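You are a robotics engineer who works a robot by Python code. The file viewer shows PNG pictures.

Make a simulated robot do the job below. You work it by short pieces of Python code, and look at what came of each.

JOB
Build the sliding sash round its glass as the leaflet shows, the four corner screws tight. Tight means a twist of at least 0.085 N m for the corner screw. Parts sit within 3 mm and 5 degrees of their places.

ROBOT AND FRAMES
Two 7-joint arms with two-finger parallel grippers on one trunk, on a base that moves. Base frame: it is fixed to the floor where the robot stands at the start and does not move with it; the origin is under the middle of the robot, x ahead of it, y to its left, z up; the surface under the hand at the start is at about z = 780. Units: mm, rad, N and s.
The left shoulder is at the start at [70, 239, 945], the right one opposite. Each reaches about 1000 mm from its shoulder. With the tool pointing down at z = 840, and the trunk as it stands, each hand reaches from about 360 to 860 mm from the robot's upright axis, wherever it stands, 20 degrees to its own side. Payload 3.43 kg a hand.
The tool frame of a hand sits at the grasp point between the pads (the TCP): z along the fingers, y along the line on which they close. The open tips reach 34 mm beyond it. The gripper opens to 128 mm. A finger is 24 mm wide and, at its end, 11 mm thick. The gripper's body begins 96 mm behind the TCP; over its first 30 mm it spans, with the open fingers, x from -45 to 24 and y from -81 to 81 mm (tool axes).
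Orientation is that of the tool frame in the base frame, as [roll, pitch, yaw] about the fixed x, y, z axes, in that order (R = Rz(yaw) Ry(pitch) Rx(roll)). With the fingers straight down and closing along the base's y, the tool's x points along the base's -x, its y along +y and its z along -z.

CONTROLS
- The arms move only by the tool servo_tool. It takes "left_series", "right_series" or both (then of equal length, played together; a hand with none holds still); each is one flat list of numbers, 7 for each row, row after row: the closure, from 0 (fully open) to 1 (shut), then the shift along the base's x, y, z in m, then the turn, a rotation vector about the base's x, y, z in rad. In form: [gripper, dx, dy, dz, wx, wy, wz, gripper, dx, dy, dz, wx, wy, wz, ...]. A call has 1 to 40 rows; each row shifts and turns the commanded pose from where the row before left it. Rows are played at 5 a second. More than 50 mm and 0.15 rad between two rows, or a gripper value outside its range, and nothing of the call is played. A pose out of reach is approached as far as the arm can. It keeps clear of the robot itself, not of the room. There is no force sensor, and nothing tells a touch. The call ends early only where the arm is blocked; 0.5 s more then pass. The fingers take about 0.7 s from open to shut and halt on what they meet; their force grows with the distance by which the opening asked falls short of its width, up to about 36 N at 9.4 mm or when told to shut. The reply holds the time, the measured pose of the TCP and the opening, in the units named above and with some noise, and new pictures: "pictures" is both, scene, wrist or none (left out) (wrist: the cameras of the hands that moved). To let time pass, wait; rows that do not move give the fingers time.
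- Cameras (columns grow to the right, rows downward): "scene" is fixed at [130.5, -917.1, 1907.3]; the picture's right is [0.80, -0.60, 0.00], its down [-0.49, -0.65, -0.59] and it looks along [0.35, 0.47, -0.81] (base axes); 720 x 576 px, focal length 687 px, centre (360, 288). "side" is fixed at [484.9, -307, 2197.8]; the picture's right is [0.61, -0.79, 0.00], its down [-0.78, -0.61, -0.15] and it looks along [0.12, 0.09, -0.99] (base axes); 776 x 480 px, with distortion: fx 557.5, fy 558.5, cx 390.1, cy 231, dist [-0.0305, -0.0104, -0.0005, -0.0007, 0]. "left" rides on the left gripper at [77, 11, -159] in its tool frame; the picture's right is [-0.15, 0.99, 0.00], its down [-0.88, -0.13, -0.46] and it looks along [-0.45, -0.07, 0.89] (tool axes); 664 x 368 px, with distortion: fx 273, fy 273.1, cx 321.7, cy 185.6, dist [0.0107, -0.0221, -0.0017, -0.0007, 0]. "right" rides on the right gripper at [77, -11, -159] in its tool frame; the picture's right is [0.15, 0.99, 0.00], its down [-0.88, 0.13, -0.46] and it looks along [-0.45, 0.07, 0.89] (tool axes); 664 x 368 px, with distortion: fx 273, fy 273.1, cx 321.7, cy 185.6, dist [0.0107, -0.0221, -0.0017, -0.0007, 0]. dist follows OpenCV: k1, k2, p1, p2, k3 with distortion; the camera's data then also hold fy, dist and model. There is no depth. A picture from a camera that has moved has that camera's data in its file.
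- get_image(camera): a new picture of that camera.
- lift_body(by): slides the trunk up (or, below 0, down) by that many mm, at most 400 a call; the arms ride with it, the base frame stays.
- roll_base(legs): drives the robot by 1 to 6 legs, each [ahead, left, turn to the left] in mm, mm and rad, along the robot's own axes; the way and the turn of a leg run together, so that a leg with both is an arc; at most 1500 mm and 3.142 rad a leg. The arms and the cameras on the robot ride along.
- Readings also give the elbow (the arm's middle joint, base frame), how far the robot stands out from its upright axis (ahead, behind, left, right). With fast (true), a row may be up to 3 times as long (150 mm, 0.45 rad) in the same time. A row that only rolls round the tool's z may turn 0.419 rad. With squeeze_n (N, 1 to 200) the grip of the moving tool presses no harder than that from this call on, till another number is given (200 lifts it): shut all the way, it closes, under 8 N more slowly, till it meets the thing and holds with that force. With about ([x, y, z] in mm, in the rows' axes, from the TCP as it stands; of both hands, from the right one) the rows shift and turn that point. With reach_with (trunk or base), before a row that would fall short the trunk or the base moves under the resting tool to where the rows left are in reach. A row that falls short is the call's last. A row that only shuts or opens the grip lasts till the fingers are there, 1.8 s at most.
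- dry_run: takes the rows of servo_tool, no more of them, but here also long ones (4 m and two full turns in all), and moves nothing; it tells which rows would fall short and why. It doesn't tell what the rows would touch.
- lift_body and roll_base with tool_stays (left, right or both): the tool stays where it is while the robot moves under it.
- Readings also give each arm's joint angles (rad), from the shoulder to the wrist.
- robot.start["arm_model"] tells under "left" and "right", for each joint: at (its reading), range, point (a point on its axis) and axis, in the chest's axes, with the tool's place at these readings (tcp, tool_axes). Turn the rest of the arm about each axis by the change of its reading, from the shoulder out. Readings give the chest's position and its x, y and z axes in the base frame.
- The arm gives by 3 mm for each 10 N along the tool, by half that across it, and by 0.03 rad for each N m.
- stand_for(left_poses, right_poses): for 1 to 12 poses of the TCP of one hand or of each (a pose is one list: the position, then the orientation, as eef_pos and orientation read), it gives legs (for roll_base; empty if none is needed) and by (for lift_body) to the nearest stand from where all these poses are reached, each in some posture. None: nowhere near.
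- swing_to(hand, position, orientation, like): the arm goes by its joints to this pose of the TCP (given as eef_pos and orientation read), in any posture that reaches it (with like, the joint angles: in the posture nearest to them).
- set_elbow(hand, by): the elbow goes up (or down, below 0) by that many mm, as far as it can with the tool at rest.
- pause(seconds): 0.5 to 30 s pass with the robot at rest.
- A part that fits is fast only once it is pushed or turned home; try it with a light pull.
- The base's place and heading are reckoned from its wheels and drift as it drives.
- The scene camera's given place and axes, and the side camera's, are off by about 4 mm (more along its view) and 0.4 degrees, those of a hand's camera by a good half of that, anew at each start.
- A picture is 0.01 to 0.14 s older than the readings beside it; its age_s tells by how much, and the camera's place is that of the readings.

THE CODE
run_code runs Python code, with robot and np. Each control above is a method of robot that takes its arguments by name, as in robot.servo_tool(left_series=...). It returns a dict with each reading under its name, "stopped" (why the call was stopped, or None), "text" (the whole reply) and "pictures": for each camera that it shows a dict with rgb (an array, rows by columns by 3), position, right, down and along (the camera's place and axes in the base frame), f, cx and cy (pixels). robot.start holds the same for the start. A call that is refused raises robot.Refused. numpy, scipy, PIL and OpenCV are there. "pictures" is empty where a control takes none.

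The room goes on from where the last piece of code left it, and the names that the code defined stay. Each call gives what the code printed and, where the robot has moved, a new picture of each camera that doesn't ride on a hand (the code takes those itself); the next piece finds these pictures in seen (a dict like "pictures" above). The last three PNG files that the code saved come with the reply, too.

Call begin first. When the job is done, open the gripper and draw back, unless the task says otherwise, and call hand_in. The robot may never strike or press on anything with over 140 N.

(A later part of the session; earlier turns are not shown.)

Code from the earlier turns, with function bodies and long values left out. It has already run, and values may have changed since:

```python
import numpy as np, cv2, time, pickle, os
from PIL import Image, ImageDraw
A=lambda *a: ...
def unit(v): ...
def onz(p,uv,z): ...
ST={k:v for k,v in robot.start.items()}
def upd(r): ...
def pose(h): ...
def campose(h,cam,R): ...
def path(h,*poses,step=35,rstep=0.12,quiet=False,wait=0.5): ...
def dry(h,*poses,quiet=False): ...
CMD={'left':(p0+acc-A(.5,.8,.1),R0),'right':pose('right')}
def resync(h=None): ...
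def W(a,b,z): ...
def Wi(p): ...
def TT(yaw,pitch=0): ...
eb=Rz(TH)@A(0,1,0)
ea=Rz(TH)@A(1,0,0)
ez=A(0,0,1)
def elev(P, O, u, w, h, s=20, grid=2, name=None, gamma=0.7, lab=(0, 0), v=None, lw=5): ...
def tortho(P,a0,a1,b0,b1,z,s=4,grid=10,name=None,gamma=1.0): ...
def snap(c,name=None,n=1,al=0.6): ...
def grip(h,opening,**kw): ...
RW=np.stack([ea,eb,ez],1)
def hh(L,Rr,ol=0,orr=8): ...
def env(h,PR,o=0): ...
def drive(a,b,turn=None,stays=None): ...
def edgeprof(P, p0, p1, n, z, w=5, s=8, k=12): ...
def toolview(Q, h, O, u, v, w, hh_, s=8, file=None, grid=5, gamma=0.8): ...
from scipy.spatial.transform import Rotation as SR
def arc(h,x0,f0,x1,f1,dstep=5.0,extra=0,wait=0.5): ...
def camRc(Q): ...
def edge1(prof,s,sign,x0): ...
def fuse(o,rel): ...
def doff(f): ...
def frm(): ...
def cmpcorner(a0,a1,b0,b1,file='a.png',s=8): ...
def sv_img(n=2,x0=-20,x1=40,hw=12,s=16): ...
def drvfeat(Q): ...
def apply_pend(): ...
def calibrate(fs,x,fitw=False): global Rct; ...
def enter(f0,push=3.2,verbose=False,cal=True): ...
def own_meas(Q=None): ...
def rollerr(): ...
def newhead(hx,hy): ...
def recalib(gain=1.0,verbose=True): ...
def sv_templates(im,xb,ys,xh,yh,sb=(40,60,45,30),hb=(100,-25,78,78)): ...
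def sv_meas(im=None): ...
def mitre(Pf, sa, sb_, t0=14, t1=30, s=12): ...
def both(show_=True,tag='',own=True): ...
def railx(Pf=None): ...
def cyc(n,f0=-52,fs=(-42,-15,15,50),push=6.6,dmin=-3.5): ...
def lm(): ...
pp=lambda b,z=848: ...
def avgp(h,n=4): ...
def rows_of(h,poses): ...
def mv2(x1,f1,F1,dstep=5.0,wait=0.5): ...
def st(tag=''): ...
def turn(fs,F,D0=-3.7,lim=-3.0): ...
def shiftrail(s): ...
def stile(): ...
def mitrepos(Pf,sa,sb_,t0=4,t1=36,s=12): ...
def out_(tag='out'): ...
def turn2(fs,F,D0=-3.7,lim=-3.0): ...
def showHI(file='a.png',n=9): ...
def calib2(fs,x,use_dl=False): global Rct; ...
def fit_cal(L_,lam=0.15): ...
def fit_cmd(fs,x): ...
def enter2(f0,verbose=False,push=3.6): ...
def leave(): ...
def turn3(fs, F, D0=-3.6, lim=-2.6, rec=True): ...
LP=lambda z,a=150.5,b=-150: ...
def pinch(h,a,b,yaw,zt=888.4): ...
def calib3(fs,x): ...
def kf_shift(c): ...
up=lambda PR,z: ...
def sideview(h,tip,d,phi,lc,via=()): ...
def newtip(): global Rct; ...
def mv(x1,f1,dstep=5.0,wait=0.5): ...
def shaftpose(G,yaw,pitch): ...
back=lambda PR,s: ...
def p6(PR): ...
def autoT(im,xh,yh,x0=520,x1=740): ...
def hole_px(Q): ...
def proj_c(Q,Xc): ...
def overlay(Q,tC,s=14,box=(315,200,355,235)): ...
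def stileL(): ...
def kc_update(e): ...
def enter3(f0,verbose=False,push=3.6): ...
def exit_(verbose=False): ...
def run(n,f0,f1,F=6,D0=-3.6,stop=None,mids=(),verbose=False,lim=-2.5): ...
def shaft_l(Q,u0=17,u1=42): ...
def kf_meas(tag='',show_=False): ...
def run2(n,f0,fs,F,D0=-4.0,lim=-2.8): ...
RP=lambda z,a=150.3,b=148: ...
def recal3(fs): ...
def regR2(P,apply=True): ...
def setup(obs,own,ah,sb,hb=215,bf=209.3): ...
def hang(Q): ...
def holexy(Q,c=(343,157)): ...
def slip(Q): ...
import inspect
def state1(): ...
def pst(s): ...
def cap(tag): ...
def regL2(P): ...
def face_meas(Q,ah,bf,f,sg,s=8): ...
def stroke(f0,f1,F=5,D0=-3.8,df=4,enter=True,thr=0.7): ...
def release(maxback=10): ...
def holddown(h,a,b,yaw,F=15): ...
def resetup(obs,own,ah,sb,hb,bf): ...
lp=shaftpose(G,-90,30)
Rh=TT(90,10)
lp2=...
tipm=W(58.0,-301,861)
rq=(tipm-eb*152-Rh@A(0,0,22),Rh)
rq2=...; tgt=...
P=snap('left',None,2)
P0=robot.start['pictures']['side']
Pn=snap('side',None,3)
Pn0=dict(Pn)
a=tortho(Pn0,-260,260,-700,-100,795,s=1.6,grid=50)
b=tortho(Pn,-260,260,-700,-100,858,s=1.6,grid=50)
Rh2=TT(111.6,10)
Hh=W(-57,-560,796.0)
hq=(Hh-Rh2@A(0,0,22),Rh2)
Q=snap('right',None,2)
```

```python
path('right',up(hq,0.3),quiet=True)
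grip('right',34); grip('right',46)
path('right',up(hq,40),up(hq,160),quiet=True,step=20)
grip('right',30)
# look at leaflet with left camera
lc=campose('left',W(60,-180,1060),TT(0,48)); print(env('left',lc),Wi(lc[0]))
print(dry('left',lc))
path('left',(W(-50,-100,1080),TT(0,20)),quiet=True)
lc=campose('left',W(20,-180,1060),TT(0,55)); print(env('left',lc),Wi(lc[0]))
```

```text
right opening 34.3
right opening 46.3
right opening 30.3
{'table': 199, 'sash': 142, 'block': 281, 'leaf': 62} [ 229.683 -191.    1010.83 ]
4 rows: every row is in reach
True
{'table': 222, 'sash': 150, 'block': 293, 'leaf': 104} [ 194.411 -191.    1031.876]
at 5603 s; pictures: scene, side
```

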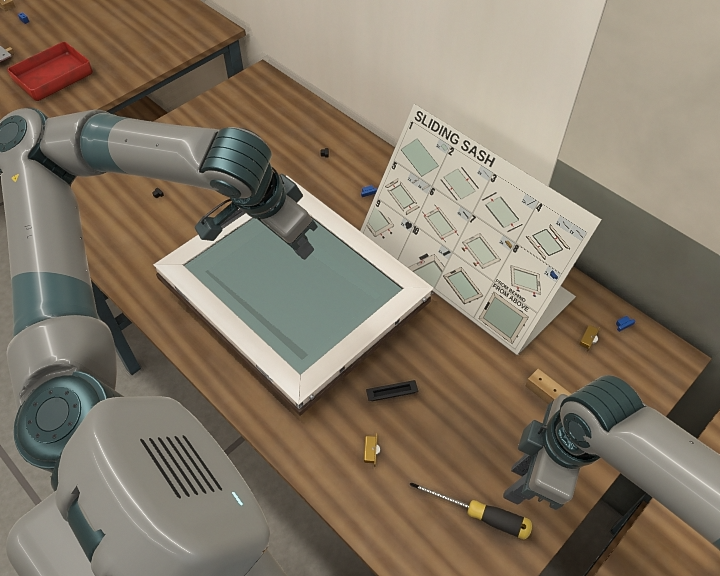

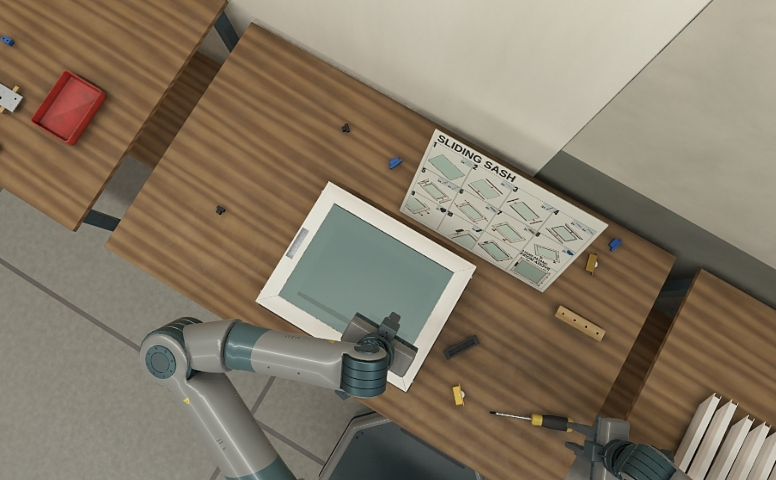

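```python
v=unit(A(40,0,66)); vW=RW@v
def leaf(P,bc,sc,w=55,h=50,s=6):
    return np.array(elev(P,W(207,bc,785)+vW*sc,-eb,w,h,s,grid=1000,v=vW,gamma=1.0))
lc=campose('left',W(75,-280,1045),TT(0,46)); print(env('left',lc))
path('left',lc,quiet=True); P1=snap('left',None,4)
Image.fromarray(leaf(P1,-270,110,w=130,h=110,s=4.5)).save('a.png')
lc=campose('left',W(70,-90,1020),TT(0,40)); print(env('left',lc))
path('left',lc,quiet=True); P2=snap('left',None,4)
Image.fromarray(leaf(P2,-100,70,w=130,h=70,s=4.5)).save('b.png')
```

```text
{'table': 177, 'sash': 145, 'block': 196, 'leaf': 40}
{'table': 134, 'sash': 90, 'block': 313, 'leaf': 28}
at 5608 s; pictures: scene, side, a.png, b.png
```

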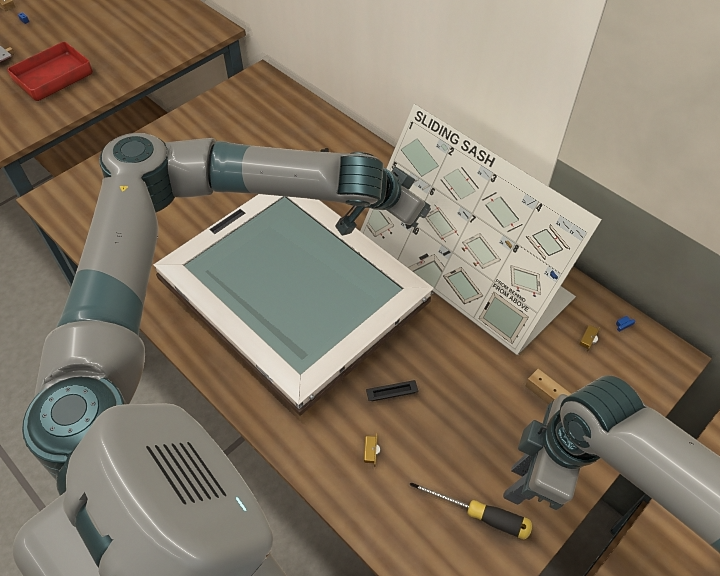

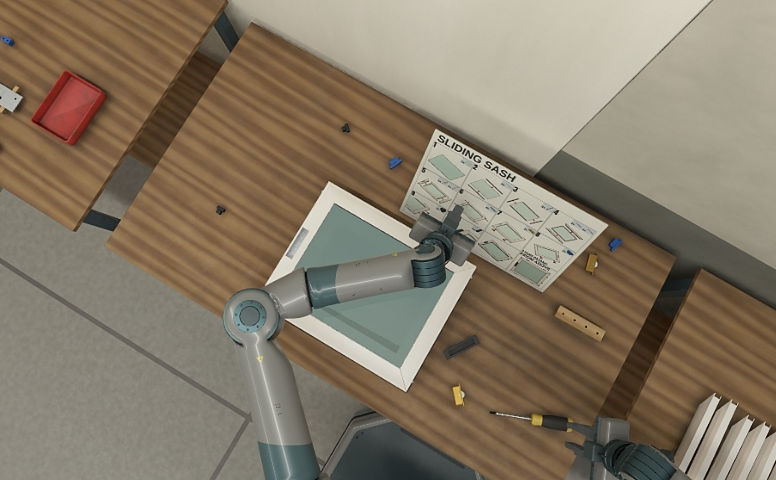

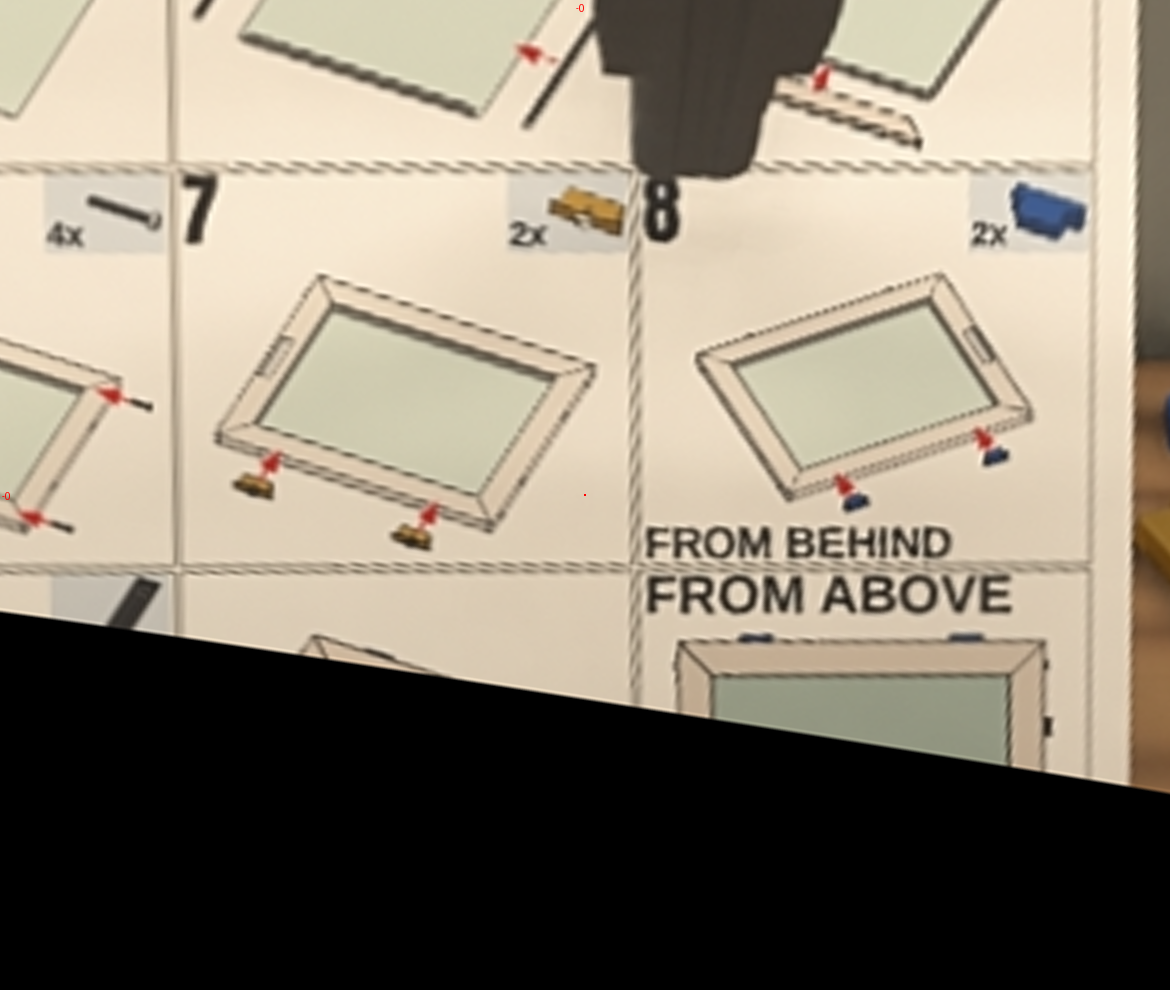

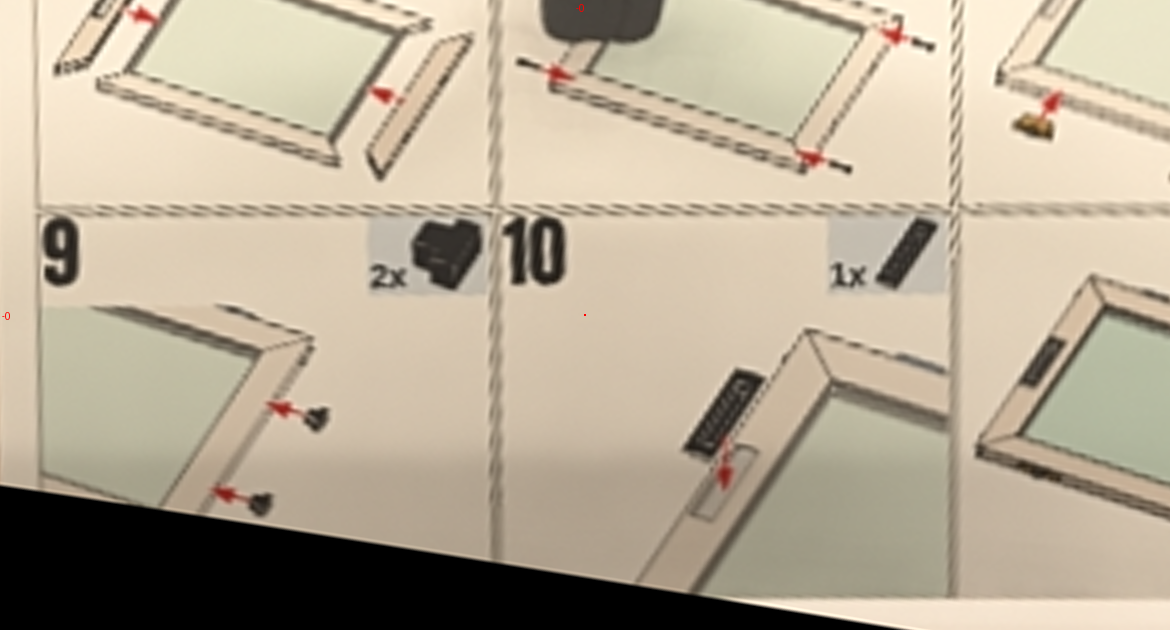

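```python
path('left',(W(100,-150,1020),TT(0,20)),(W(0,-250,1000),TT(0,0)),quiet=True)
lc=campose('left',W(-135,-345,1000),TT(0,0)); print(env('left',lc),Wi(lc[0]))
path('left',up(lc,80),lc,quiet=True); Pr1=snap('left',None,4)
tortho(Pr1,-160,-80,-375,-285,793,s=10,grid=10,name='a.png',gamma=0.9)
Image.fromarray(Pr1['rgb']).save('b.png')
```

```text
{'table': 27, 'sash': 101, 'block': 212, 'leaf': 228} [ -58. -356.  841.]
at 5614 s; pictures: scene, side, a.png, b.png
```

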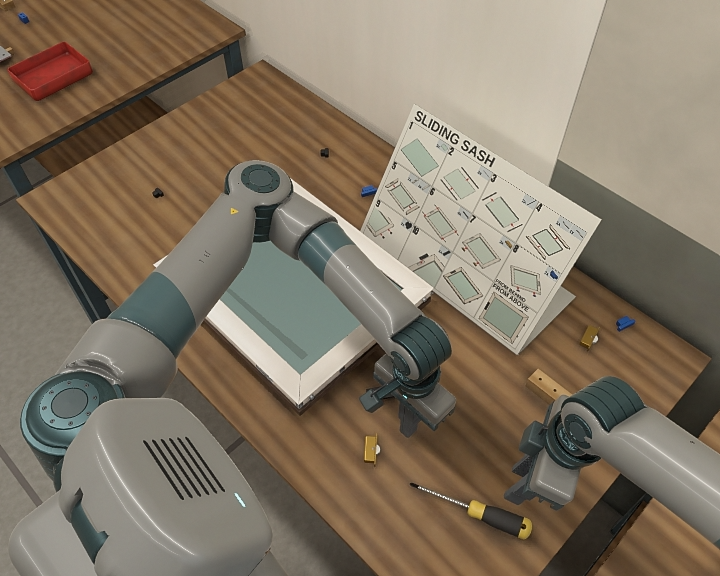

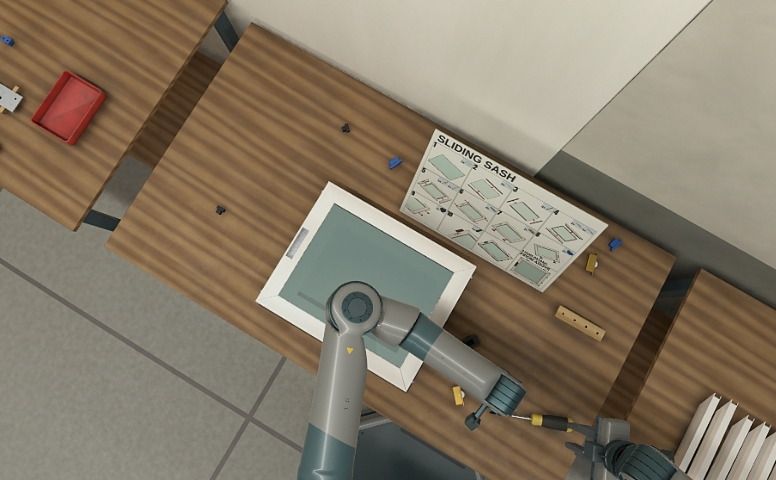

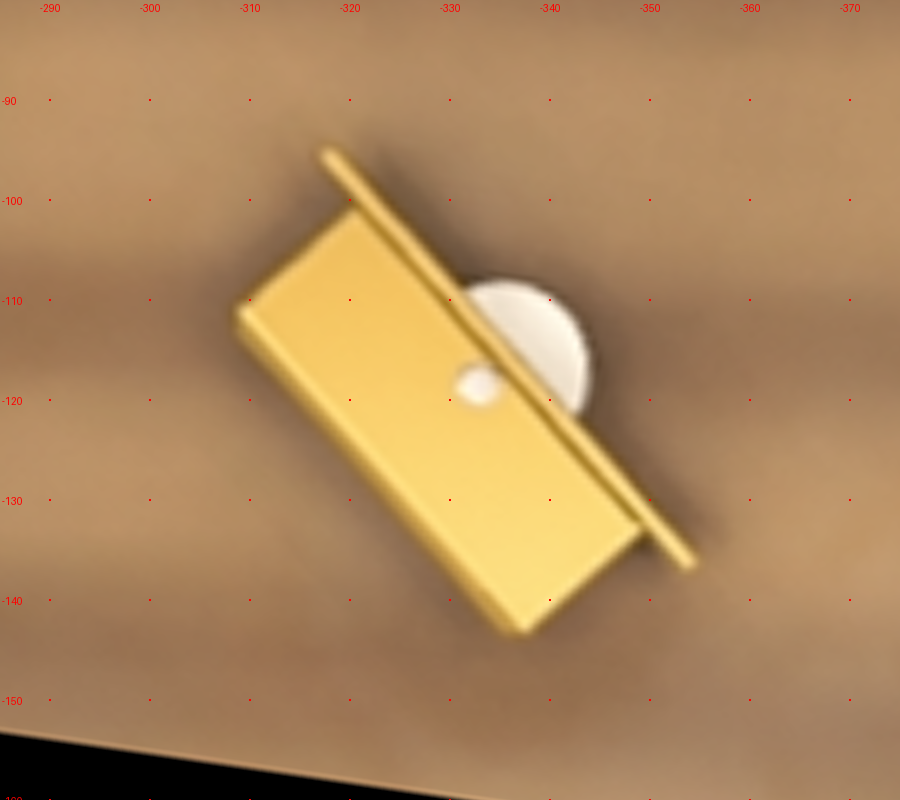

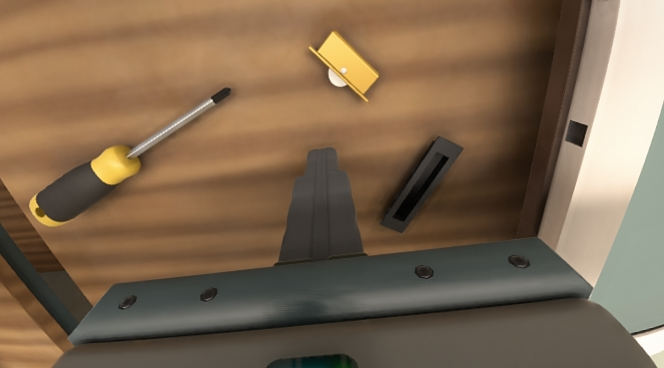

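```python
def viewpose(h,T,yaw,elev_,dist,off=10):
    # camera at distance dist from target T, looking along yaw, elev_ below the horizontal; target appears off deg forward of tool z
    u=np.cos(np.radians(yaw))*ea+np.sin(np.radians(yaw))*eb; e=np.radians(elev_)
    cam=T-dist*(np.cos(e)*u-np.sin(e)*ez); return campose(h,cam,TT(yaw,90-elev_-off))
T=W(-121,-330,787)
for yaw,el,d in ((-138.7,38,200),(-138.7,30,220),(-48.7,35,200),(-48.7,30,220),(41.3,30,200)):
    pr=viewpose('left',T,yaw,el,d); print(yaw,el,Wi(pr[0]).round(),env('left',pr),dry('left',up(pr,80),pr,quiet=True))
```

```text
-138.7 38 [-133. -326.  843.] {'table': 30, 'sash': 19, 'block': 216, 'leaf': 203} True
-138.7 30 [-114. -309.  854.] {'table': 43, 'sash': 5, 'block': 211, 'leaf': 172} True
4 rows: left hand would fall short: row 2, 3, 4 (row 2: joint 4 at its end (1 is at the shoulder); short by 15.0 mm and 0.14 rad; the last pose is in reach with the trunk moved by 100.0 mm; with reach_with the robot looks for a place from which the rows are in reach)
-48.7 35 [-127. -340.  844.] {'table': 31, 'sash': 38, 'block': 278, 'leaf': 283} False
4 rows: left hand would fall short: row 2, 3, 4 (row 2: joint 4 at its end (1 is at the shoulder); short by 27.0 mm and 0.262 rad; the last pose is in reach with the trunk moved by 100.0 mm; with reach_with the robot looks for a place from which the rows are in reach)
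-48.7 30 [-142. -323.  854.] {'table': 43, 'sash': 39, 'block': 296, 'leaf': 301} False
4 rows: left hand would fall short: row 3, 4 (row 3: joint 6, 7 at its end (1 is at the shoulder); short by 11.0 mm and 0.122 rad; the last pose is in reach with the trunk moved by 50.0 mm; with reach_with the robot looks for a place from which the rows are in reach)
41.3 30 [-115. -340.  844.] {'table': 33, 'sash': 97, 'block': 274, 'leaf': 272} False
at 5614 s; pictures: scene, side
```

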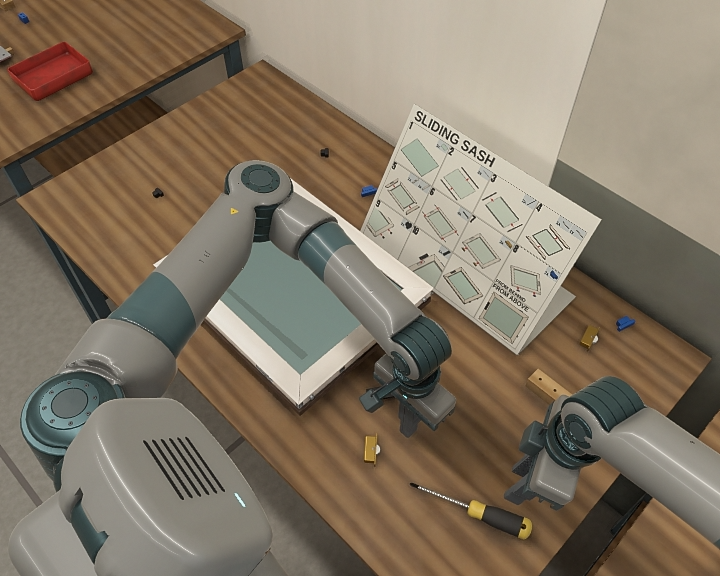

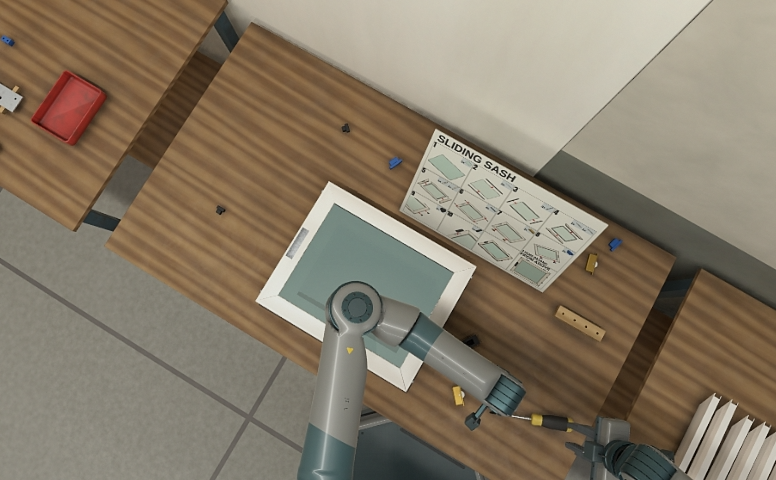

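```python
path('left',up(CMD['left'],120),(W(-60,-100,1020),TT(0)),quiet=True)
def U(yaw): return np.cos(np.radians(yaw))*ea+np.sin(np.radians(yaw))*eb
FC=W(-115.8,-335.7,0); yw=131.3
gp=(FC-U(yw)*8+ez*815.4,TT(yw))
print(env('right',gp,72),dry('right',up(gp,140),up(gp,25),gp))
grip('right',72)
path('right',up(gp,140),up(gp,22),quiet=True)
Q=snap('right',None,4); print(avgp('right',2),Wi(gp[0]))
def rview(Q,O,yaw,w=50,h=35,s=9,file=None,grid=5,gamma=0.85):
    # plan view centred on O, insertion direction up
    u=U(yaw); return elev(Q,O,np.cross(u,ez),w,h,s,grid=grid,v=u,gamma=gamma,name=file)
rview(Q,FC+ez*794,yw,file='a.png'); rview(Pr1,FC+ez*794,yw,file='b.png')
```

```text
4 rows: every row is in reach
{'table': 1, 'sash': 68, 'block': 224, 'leaf': 233} True
right opening 72.1
[-110.69 -341.73  836.2 ] [-110.52 -341.71  815.4 ]
at 5623 s; pictures: scene, side, a.png, b.png
```

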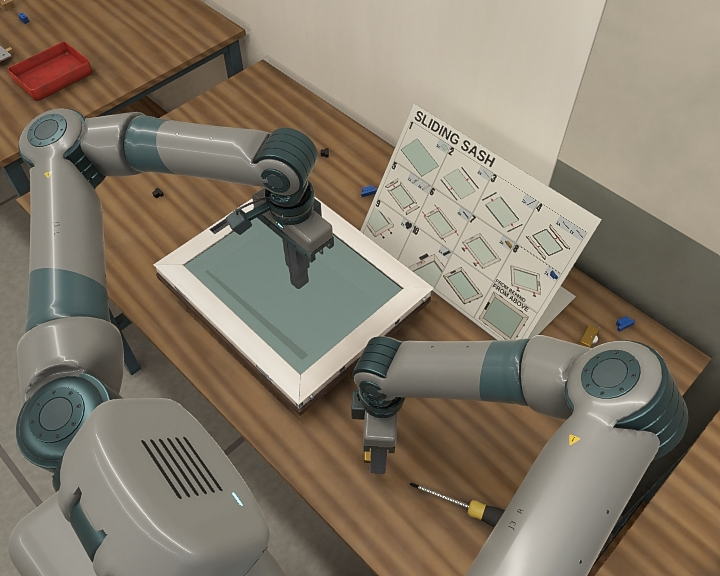

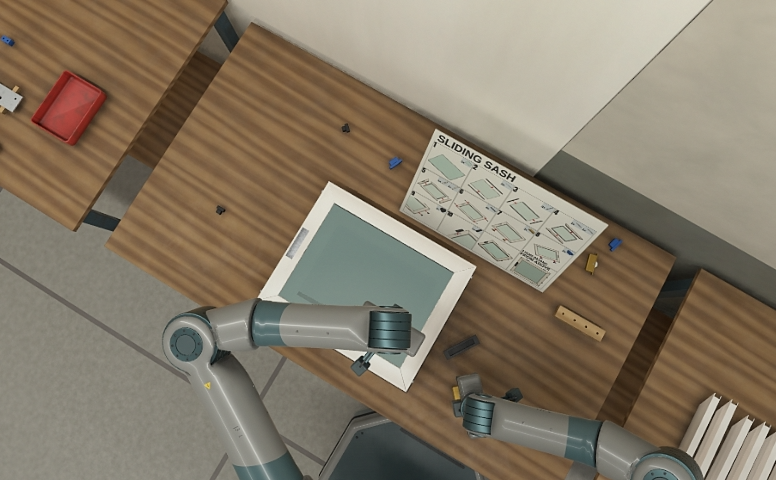

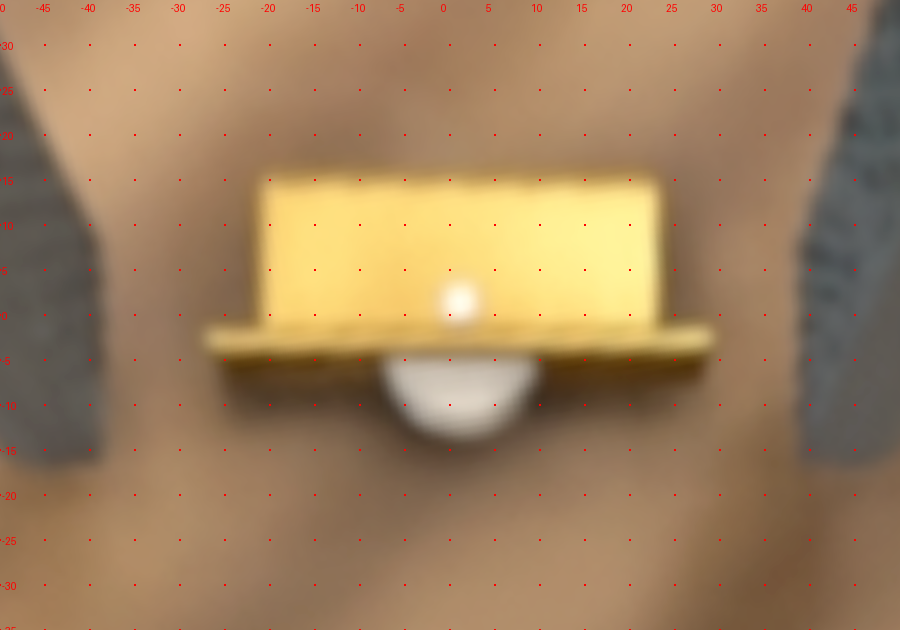

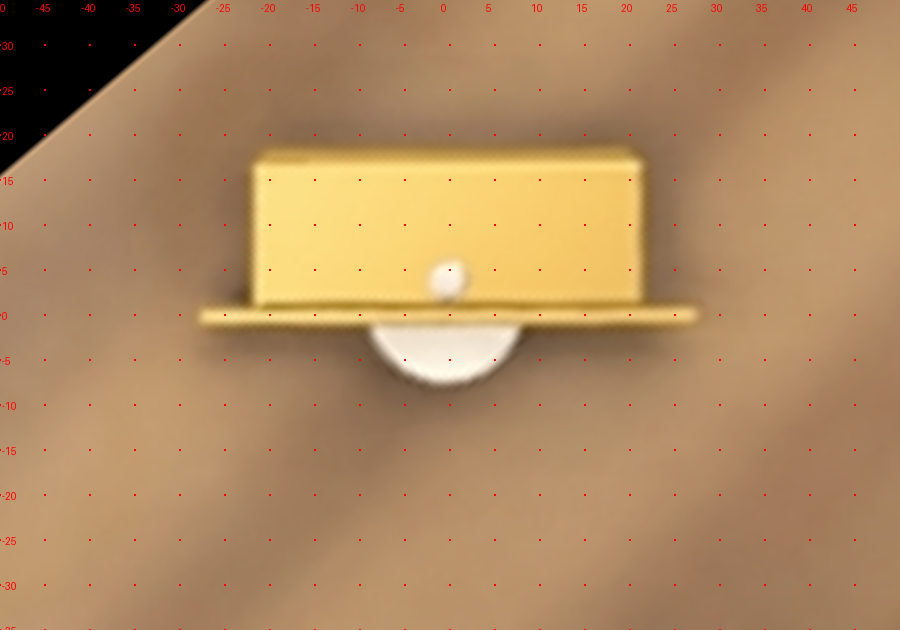

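```python
def goto_exact(h,PR,tol=0.5,n=4,step=8,zonly=False):
    tgt=Wi(PR[0]); cmd=PR[0].copy()
    if np.linalg.norm(CMD[h][0]-PR[0])<40: cmd=cmd+0.7*(CMD[h][0]-pose(h)[0])
    for i in range(n):
        path(h,(cmd,PR[1]),quiet=True,step=step); p=avgp(h,2); e=tgt-p
        if np.abs(e).max()<tol: break
        cmd=cmd+RW@e*0.7
    print(h,'at',p,'err',(-e).round(2),i); return p
rt=np.cross(U(yw),ez)
gp=(FC+rt*1.0+U(yw)*(-4.0-8)+ez*815.6,TT(yw))
goto_exact('right',up(gp,8),tol=1.0); goto_exact('right',gp,tol=0.7)
Q=snap('right',None,4)
def handview(Q,h,z,w=50,hh_=32,s=9,file=None,x0=0):
    # plan view in tool plane z, forward (-x) up
    return toolview(Q,h,A(x0,0,z),A(0,-1,0),A(-1,0,0),w,hh_,s=s,file=file,grid=5)
handview(Q,'right',20.5,file='a.png')
```

```text
right at [-106.66 -344.03  823.8 ] err [0.47 0.03 0.2 ] 2
right at [-105.77 -345.04  816.65] err [ 1.36 -0.98  1.05] 3
at 5638 s; pictures: scene, side, a.png
```

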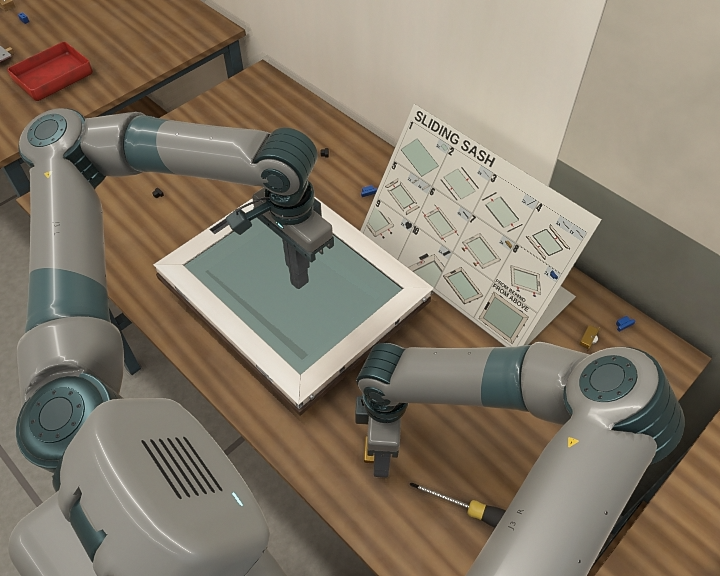

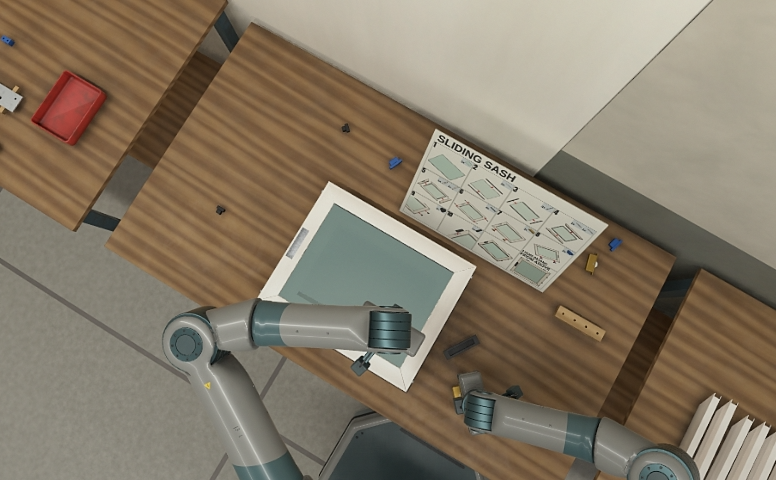

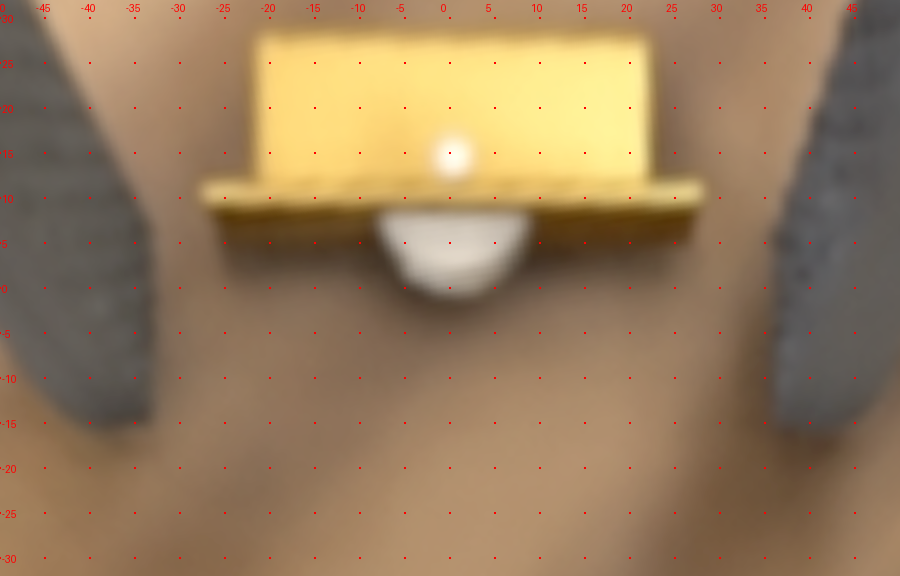

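```python
p0=avgp('right',1); tgt=W(*p0)+U(yw)*2.2; tgt[2]=815.5
for i in range(5):
    e=tgt-pose('right')[0]; print(RW.T@e, e@U(yw))
    if abs(e@U(yw))<0.7 and abs(e[2])<0.6 and abs(e@rt)<1.2: break
    path('right',(CMD['right'][0]+e*0.7,CMD['right'][1]),quiet=True); avgp('right',1)
for o in (62,57,52,0): grip('right',o)
print(avgp('right',2))
Q=snap('right',None,4); handview(Q,'right',20.5,file='a.png')
```

```text
[-1.454  1.651 -1.1  ] 2.199730969791177
[-0.401 -0.678  1.   ] -0.2444252443267186
[ 1.252  1.556 -1.1  ] 0.34260505328675234
[-1.386  0.436  1.4  ] 1.2421742994973393
[ 1.565 -1.094  0.6  ] -1.8550717178103737
right opening 61.7
right opening 56.3
right opening 55.2
right opening 54.8
[-107.09 -341.98  816.4 ]
at 5653 s; pictures: scene, side, a.png
```

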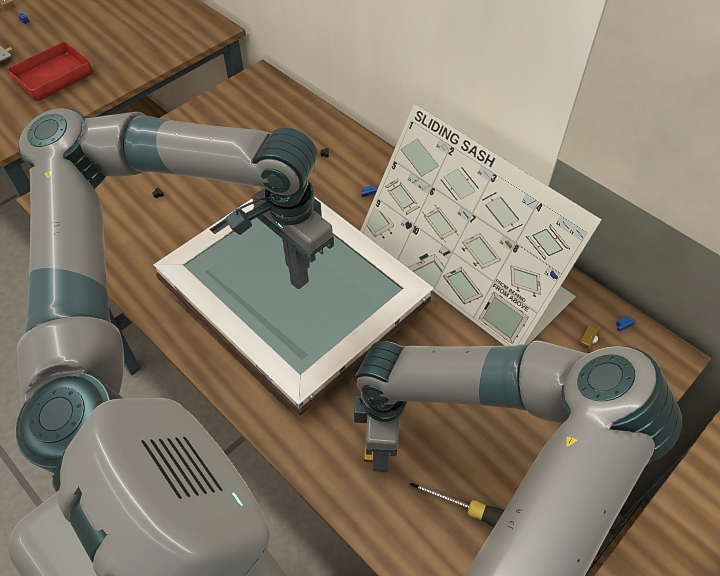

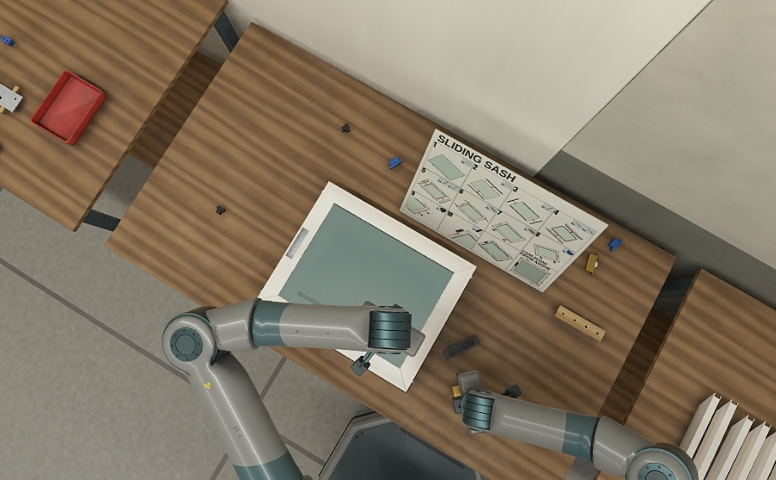

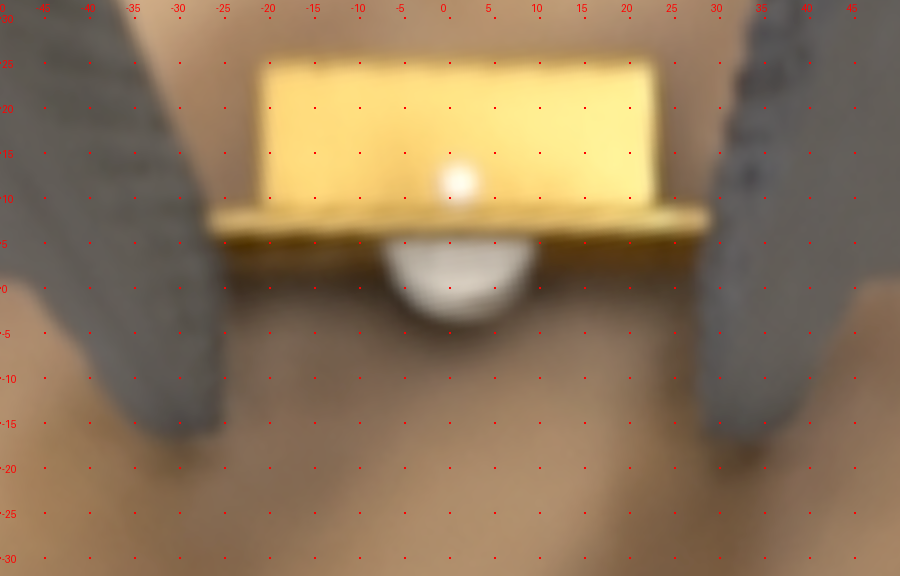

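```python
path('right',up(CMD['right'],15),quiet=True,step=8)
rp=(W(0,-470,960),TT(0))
print(dry('right',up(CMD['right'],120),(W(-50,-420,960),TT(65)),rp))
path('right',up(CMD['right'],120),(W(-50,-420,960),TT(65)),rp,quiet=True)
T=W(15,-470,932)
for d in (250,270):
    lc=viewpose('left',T,-90,12,d,off=2); print(Wi(lc[0]).round(),env('left',lc),hh(lc,rp,0,55))
print(dry('left',(W(-20,-220,1030),TT(-45,35)),lc))
```

```text
7 rows: every row is in reach
True
[   4. -398. 1020.] {'table': 172, 'sash': 97, 'block': 230, 'leaf': 217} 0.0
[   4. -379. 1024.] {'table': 176, 'sash': 98, 'block': 236, 'leaf': 219} 3.8
6 rows: every row is in reach
True
at 5660 s; pictures: scene, side
```

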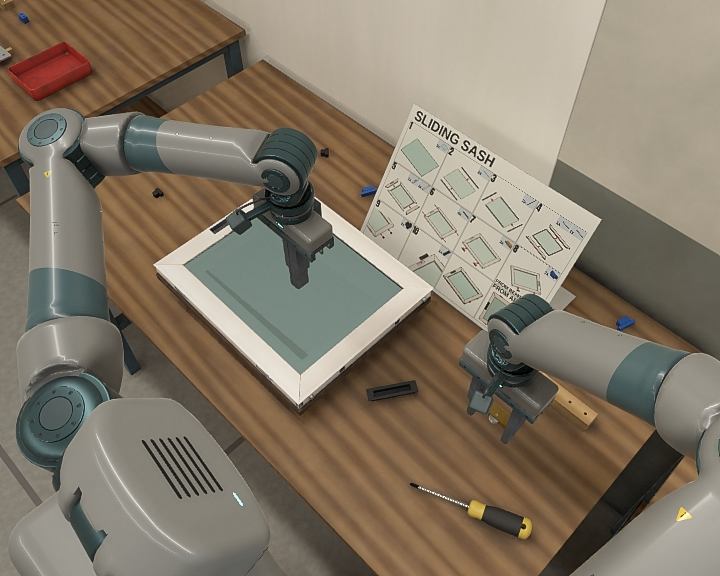

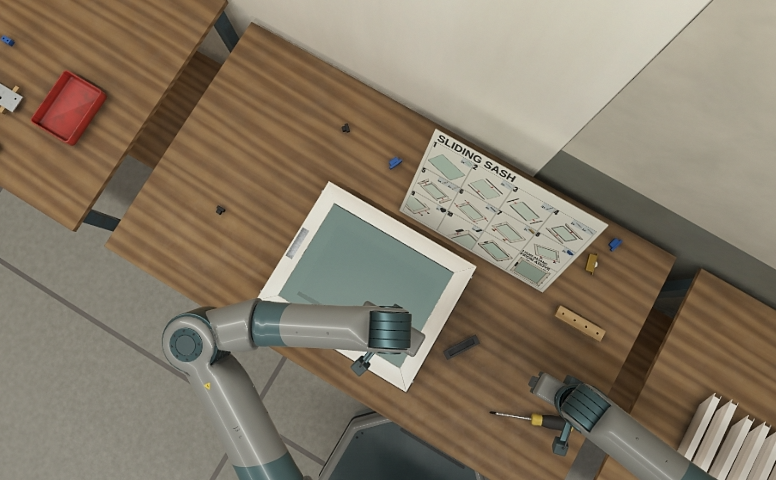

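```python
def viewpose2(h,T,yaw,elev_,dist,dyaw,off=10):
    u=U(yaw); e=np.radians(elev_); cam=T-dist*(np.cos(e)*u-np.sin(e)*ez); R=TT(yaw,90-elev_-off)
    ax=np.cos(e)*ez+np.sin(e)*u
    return campose(h,cam,SR.from_rotvec(ax*np.radians(dyaw)).as_matrix()@R)
for d,dy in ((190,35),(200,35),(210,32),(200,-35)):
    lc=viewpose2('left',T,-90,8,d,dy,off=12); print(d,dy,Wi(lc[0]).round(),env('left',lc),hh(lc,rp,0,55),dry('left',(W(-20,-220,1030),TT(-45,35)),lc,quiet=True))
```

```text
190 35 [ 104. -433.  980.] {'table': 143, 'sash': 87, 'block': 137, 'leaf': 181} 0.0 True
200 35 [ 104. -423.  981.] {'table': 145, 'sash': 85, 'block': 138, 'leaf': 176} 1.2 True
210 32 [  97. -418.  982.] {'table': 146, 'sash': 83, 'block': 141, 'leaf': 177} 3.4 True
200 -35 [ -92. -411.  983.] {'table': 145, 'sash': 85, 'block': 207, 'leaf': 206} 3.3 True
at 5660 s; pictures: scene, side
```

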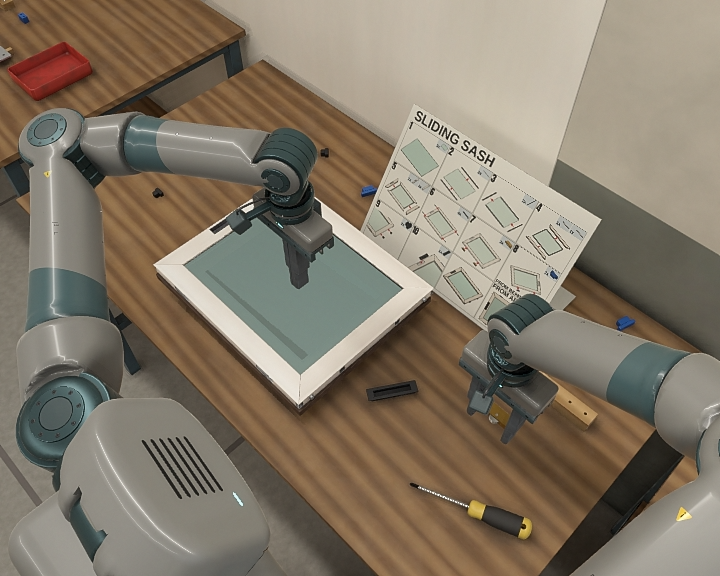

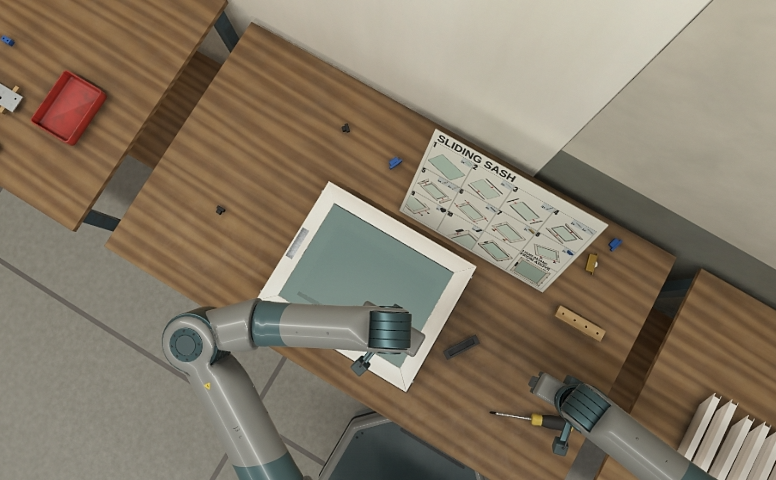

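```python
rp=(W(0,-470,1040),TT(0)); T=W(15,-470,1012)
for el,d,dy in ((-10,200,35),(-14,200,35),(-14,190,38),(-8,220,35)):
    lc=viewpose2('left',T,-90,el,d,dy,off=17); print(el,d,dy,Wi(lc[0]).round(),env('left',lc),hh(lc,rp,0,55),dry('left',(W(-20,-220,1060),TT(-45,45)),lc,quiet=True))
```

```text
-10 200 35 [ 106. -415. 1030.] {'table': 164, 'sash': 95, 'block': 188, 'leaf': 192} 33.2 True
-14 200 35 [ 106. -414. 1026.] {'table': 150, 'sash': 80, 'block': 186, 'leaf': 189} 38.9 True
-14 190 38 [ 114. -419. 1027.] {'table': 152, 'sash': 85, 'block': 185, 'leaf': 189} 27.9 True
-8 220 35 [ 106. -396. 1029.] {'table': 168, 'sash': 96, 'block': 188, 'leaf': 187} 44.1 True
at 5660 s; pictures: scene, side
```

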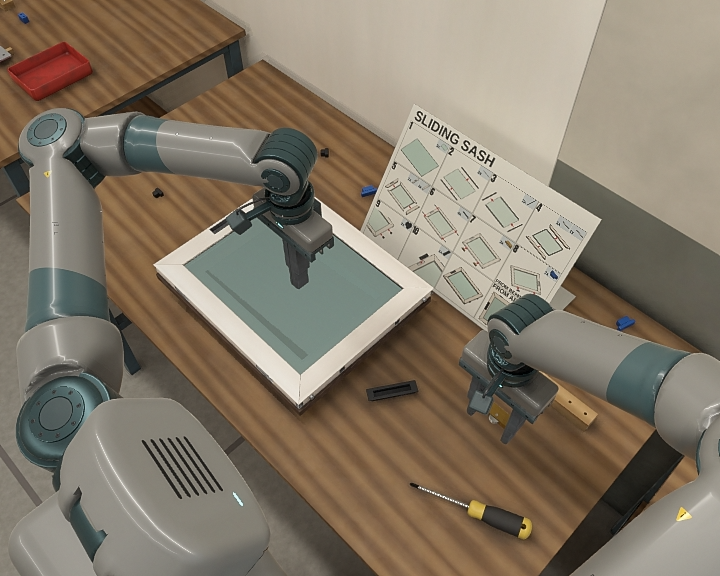

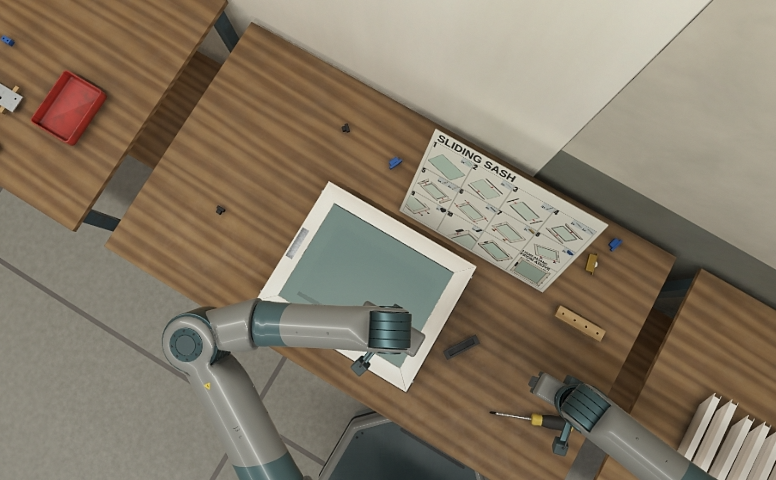

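```python
lc=viewpose2('left',T,-90,-6,215,35,off=17); print(hh(lc,rp,0,55))
path('right',(W(0,-580,1040),TT(0)),quiet=True)
path('left',(W(20,-240,1060),TT(-45,45)),lc,quiet=True)
path('right',rp,quiet=True,step=20)
P=snap('left',None,5)
toolview(P,'right',A(0,21.5,27),A(-1,0,0),A(0,0,-1),35,20,s=14,file='a.png',grid=5)
Image.fromarray(P['rgb']).save('b.png')
```

```text
37.2
at 5668 s; pictures: scene, side, a.png, b.png
```

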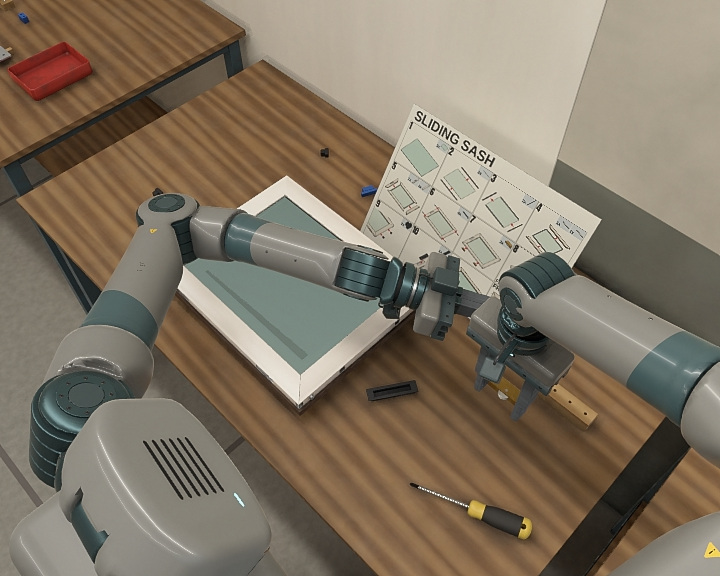

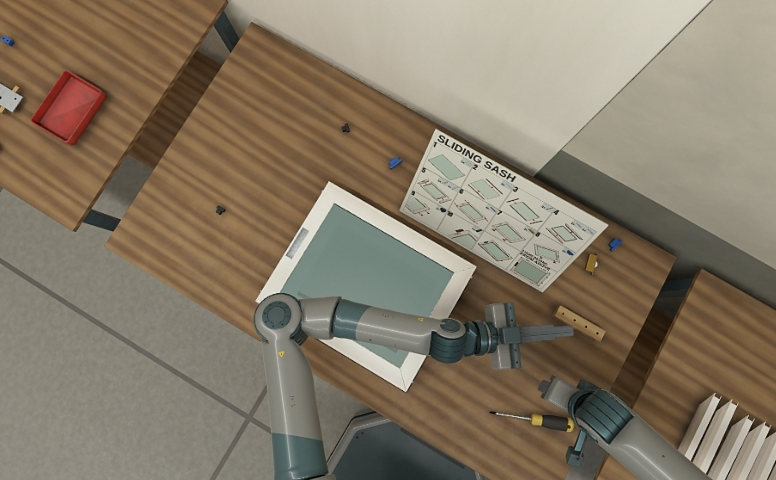

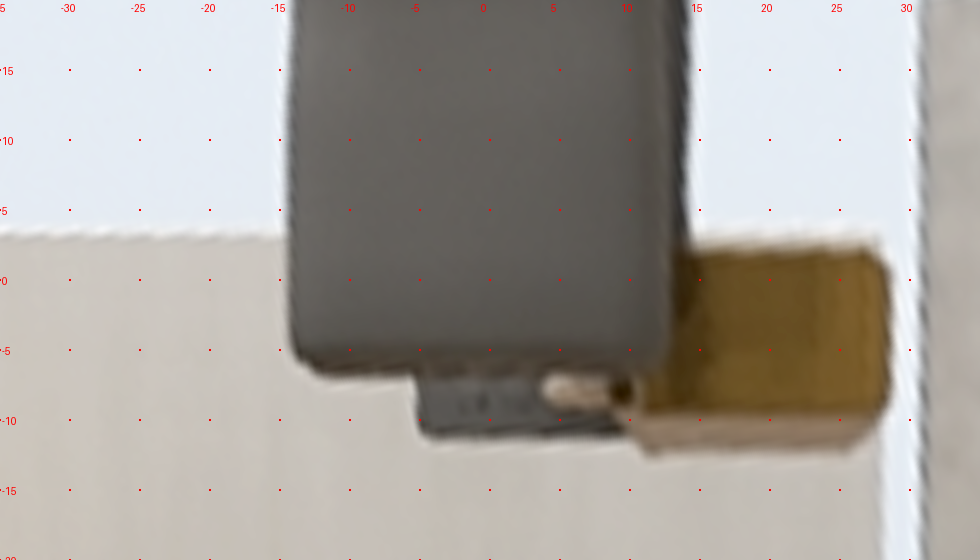

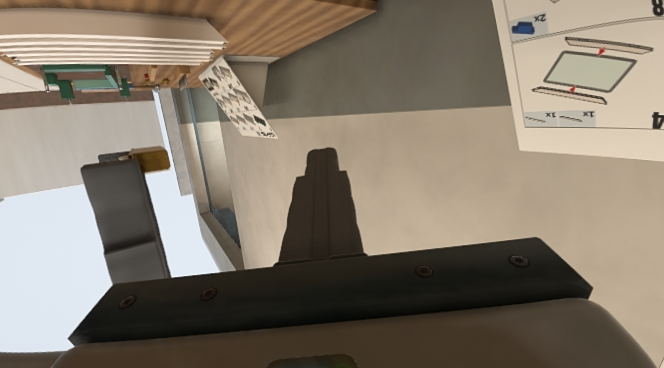

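```python
path('right',(W(0,-580,1040),TT(0)),quiet=True)
path('left',(W(20,-240,1060),TT(-45,45)),(W(0,-200,1050),TT(0,10)),quiet=True)
path('right',(W(0,-620,1000),TT(0)),quiet=True)
r=upd(robot.lift_body(by=float(1225-ST['chest position'][2]))); resync()
drive(-720,-431); drive(-720,0,turn=0)
path('left',campose('left',W(-150,0,1230),TT(0,8)),quiet=True)
P=snap('left',None,3)
tortho(P,-220,60,-260,260,858.2,s=2.2,grid=20,name='a.png')
def regN(P):
    E=np.vstack([edgeprof(P,(-170,-180),(-170,-60),(-1,0),858.2,w=14,k=6),edgeprof(P,(-170,60),(-170,180),(-1,0),858.2,w=14,k=6)]); c=np.polyfit(E[:,1],E[:,0],1)
    Rr=edgeprof(P,(-165,-209.6),(-150,-209.6),(0,-1),858.2,w=14,k=3); Ll=edgeprof(P,(-165,209.6),(-150,209.6),(0,1),858.2,w=14,k=3)
    print(c,np.std(E[:,0]-np.polyval(c,E[:,1])),Rr[:,1],Ll[:,1]); return c,Rr[:,1].mean(),Ll[:,1].mean()
c,bR,bL=regN(P)
```

```text
drive None [-731.4 -427.6   -0.2] L [-194. -198. 1105.] R [-197. -622. 1056.]
drive None [-714.6   -2.7   -1. ] L [-178.  225. 1106.] R [-185. -199. 1057.]
code256:15: RuntimeWarning: invalid value encountered in scalar divide
  out.append((*(c+n*((np.arange(lo,hi)@ww/ww.sum())/s-w)),d[i]))
Traceback (most recent call last):
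  File "code474", line 13, in <module>
    c,bR,bL=regN(P)
            ~~~~^^^
  File "code474", line 10, in regN
    E=np.vstack([edgeprof(P,(-170,-180),(-170,-60),(-1,0),858.2,w=14,k=6),edgeprof(P,(-170,60),(-170,180),(-1,0),858.2,w=14,k=6)]); c=np.polyfit(E[:,1],E[:,0],1)
                                                                                                                                      ~~~~~~~~~~^^^^^^^^^^^^^^^^^
numpy.linalg.LinAlgError: SVD did not converge in Linear Least Squares
at 5687 s; pictures: scene, side, a.png
```

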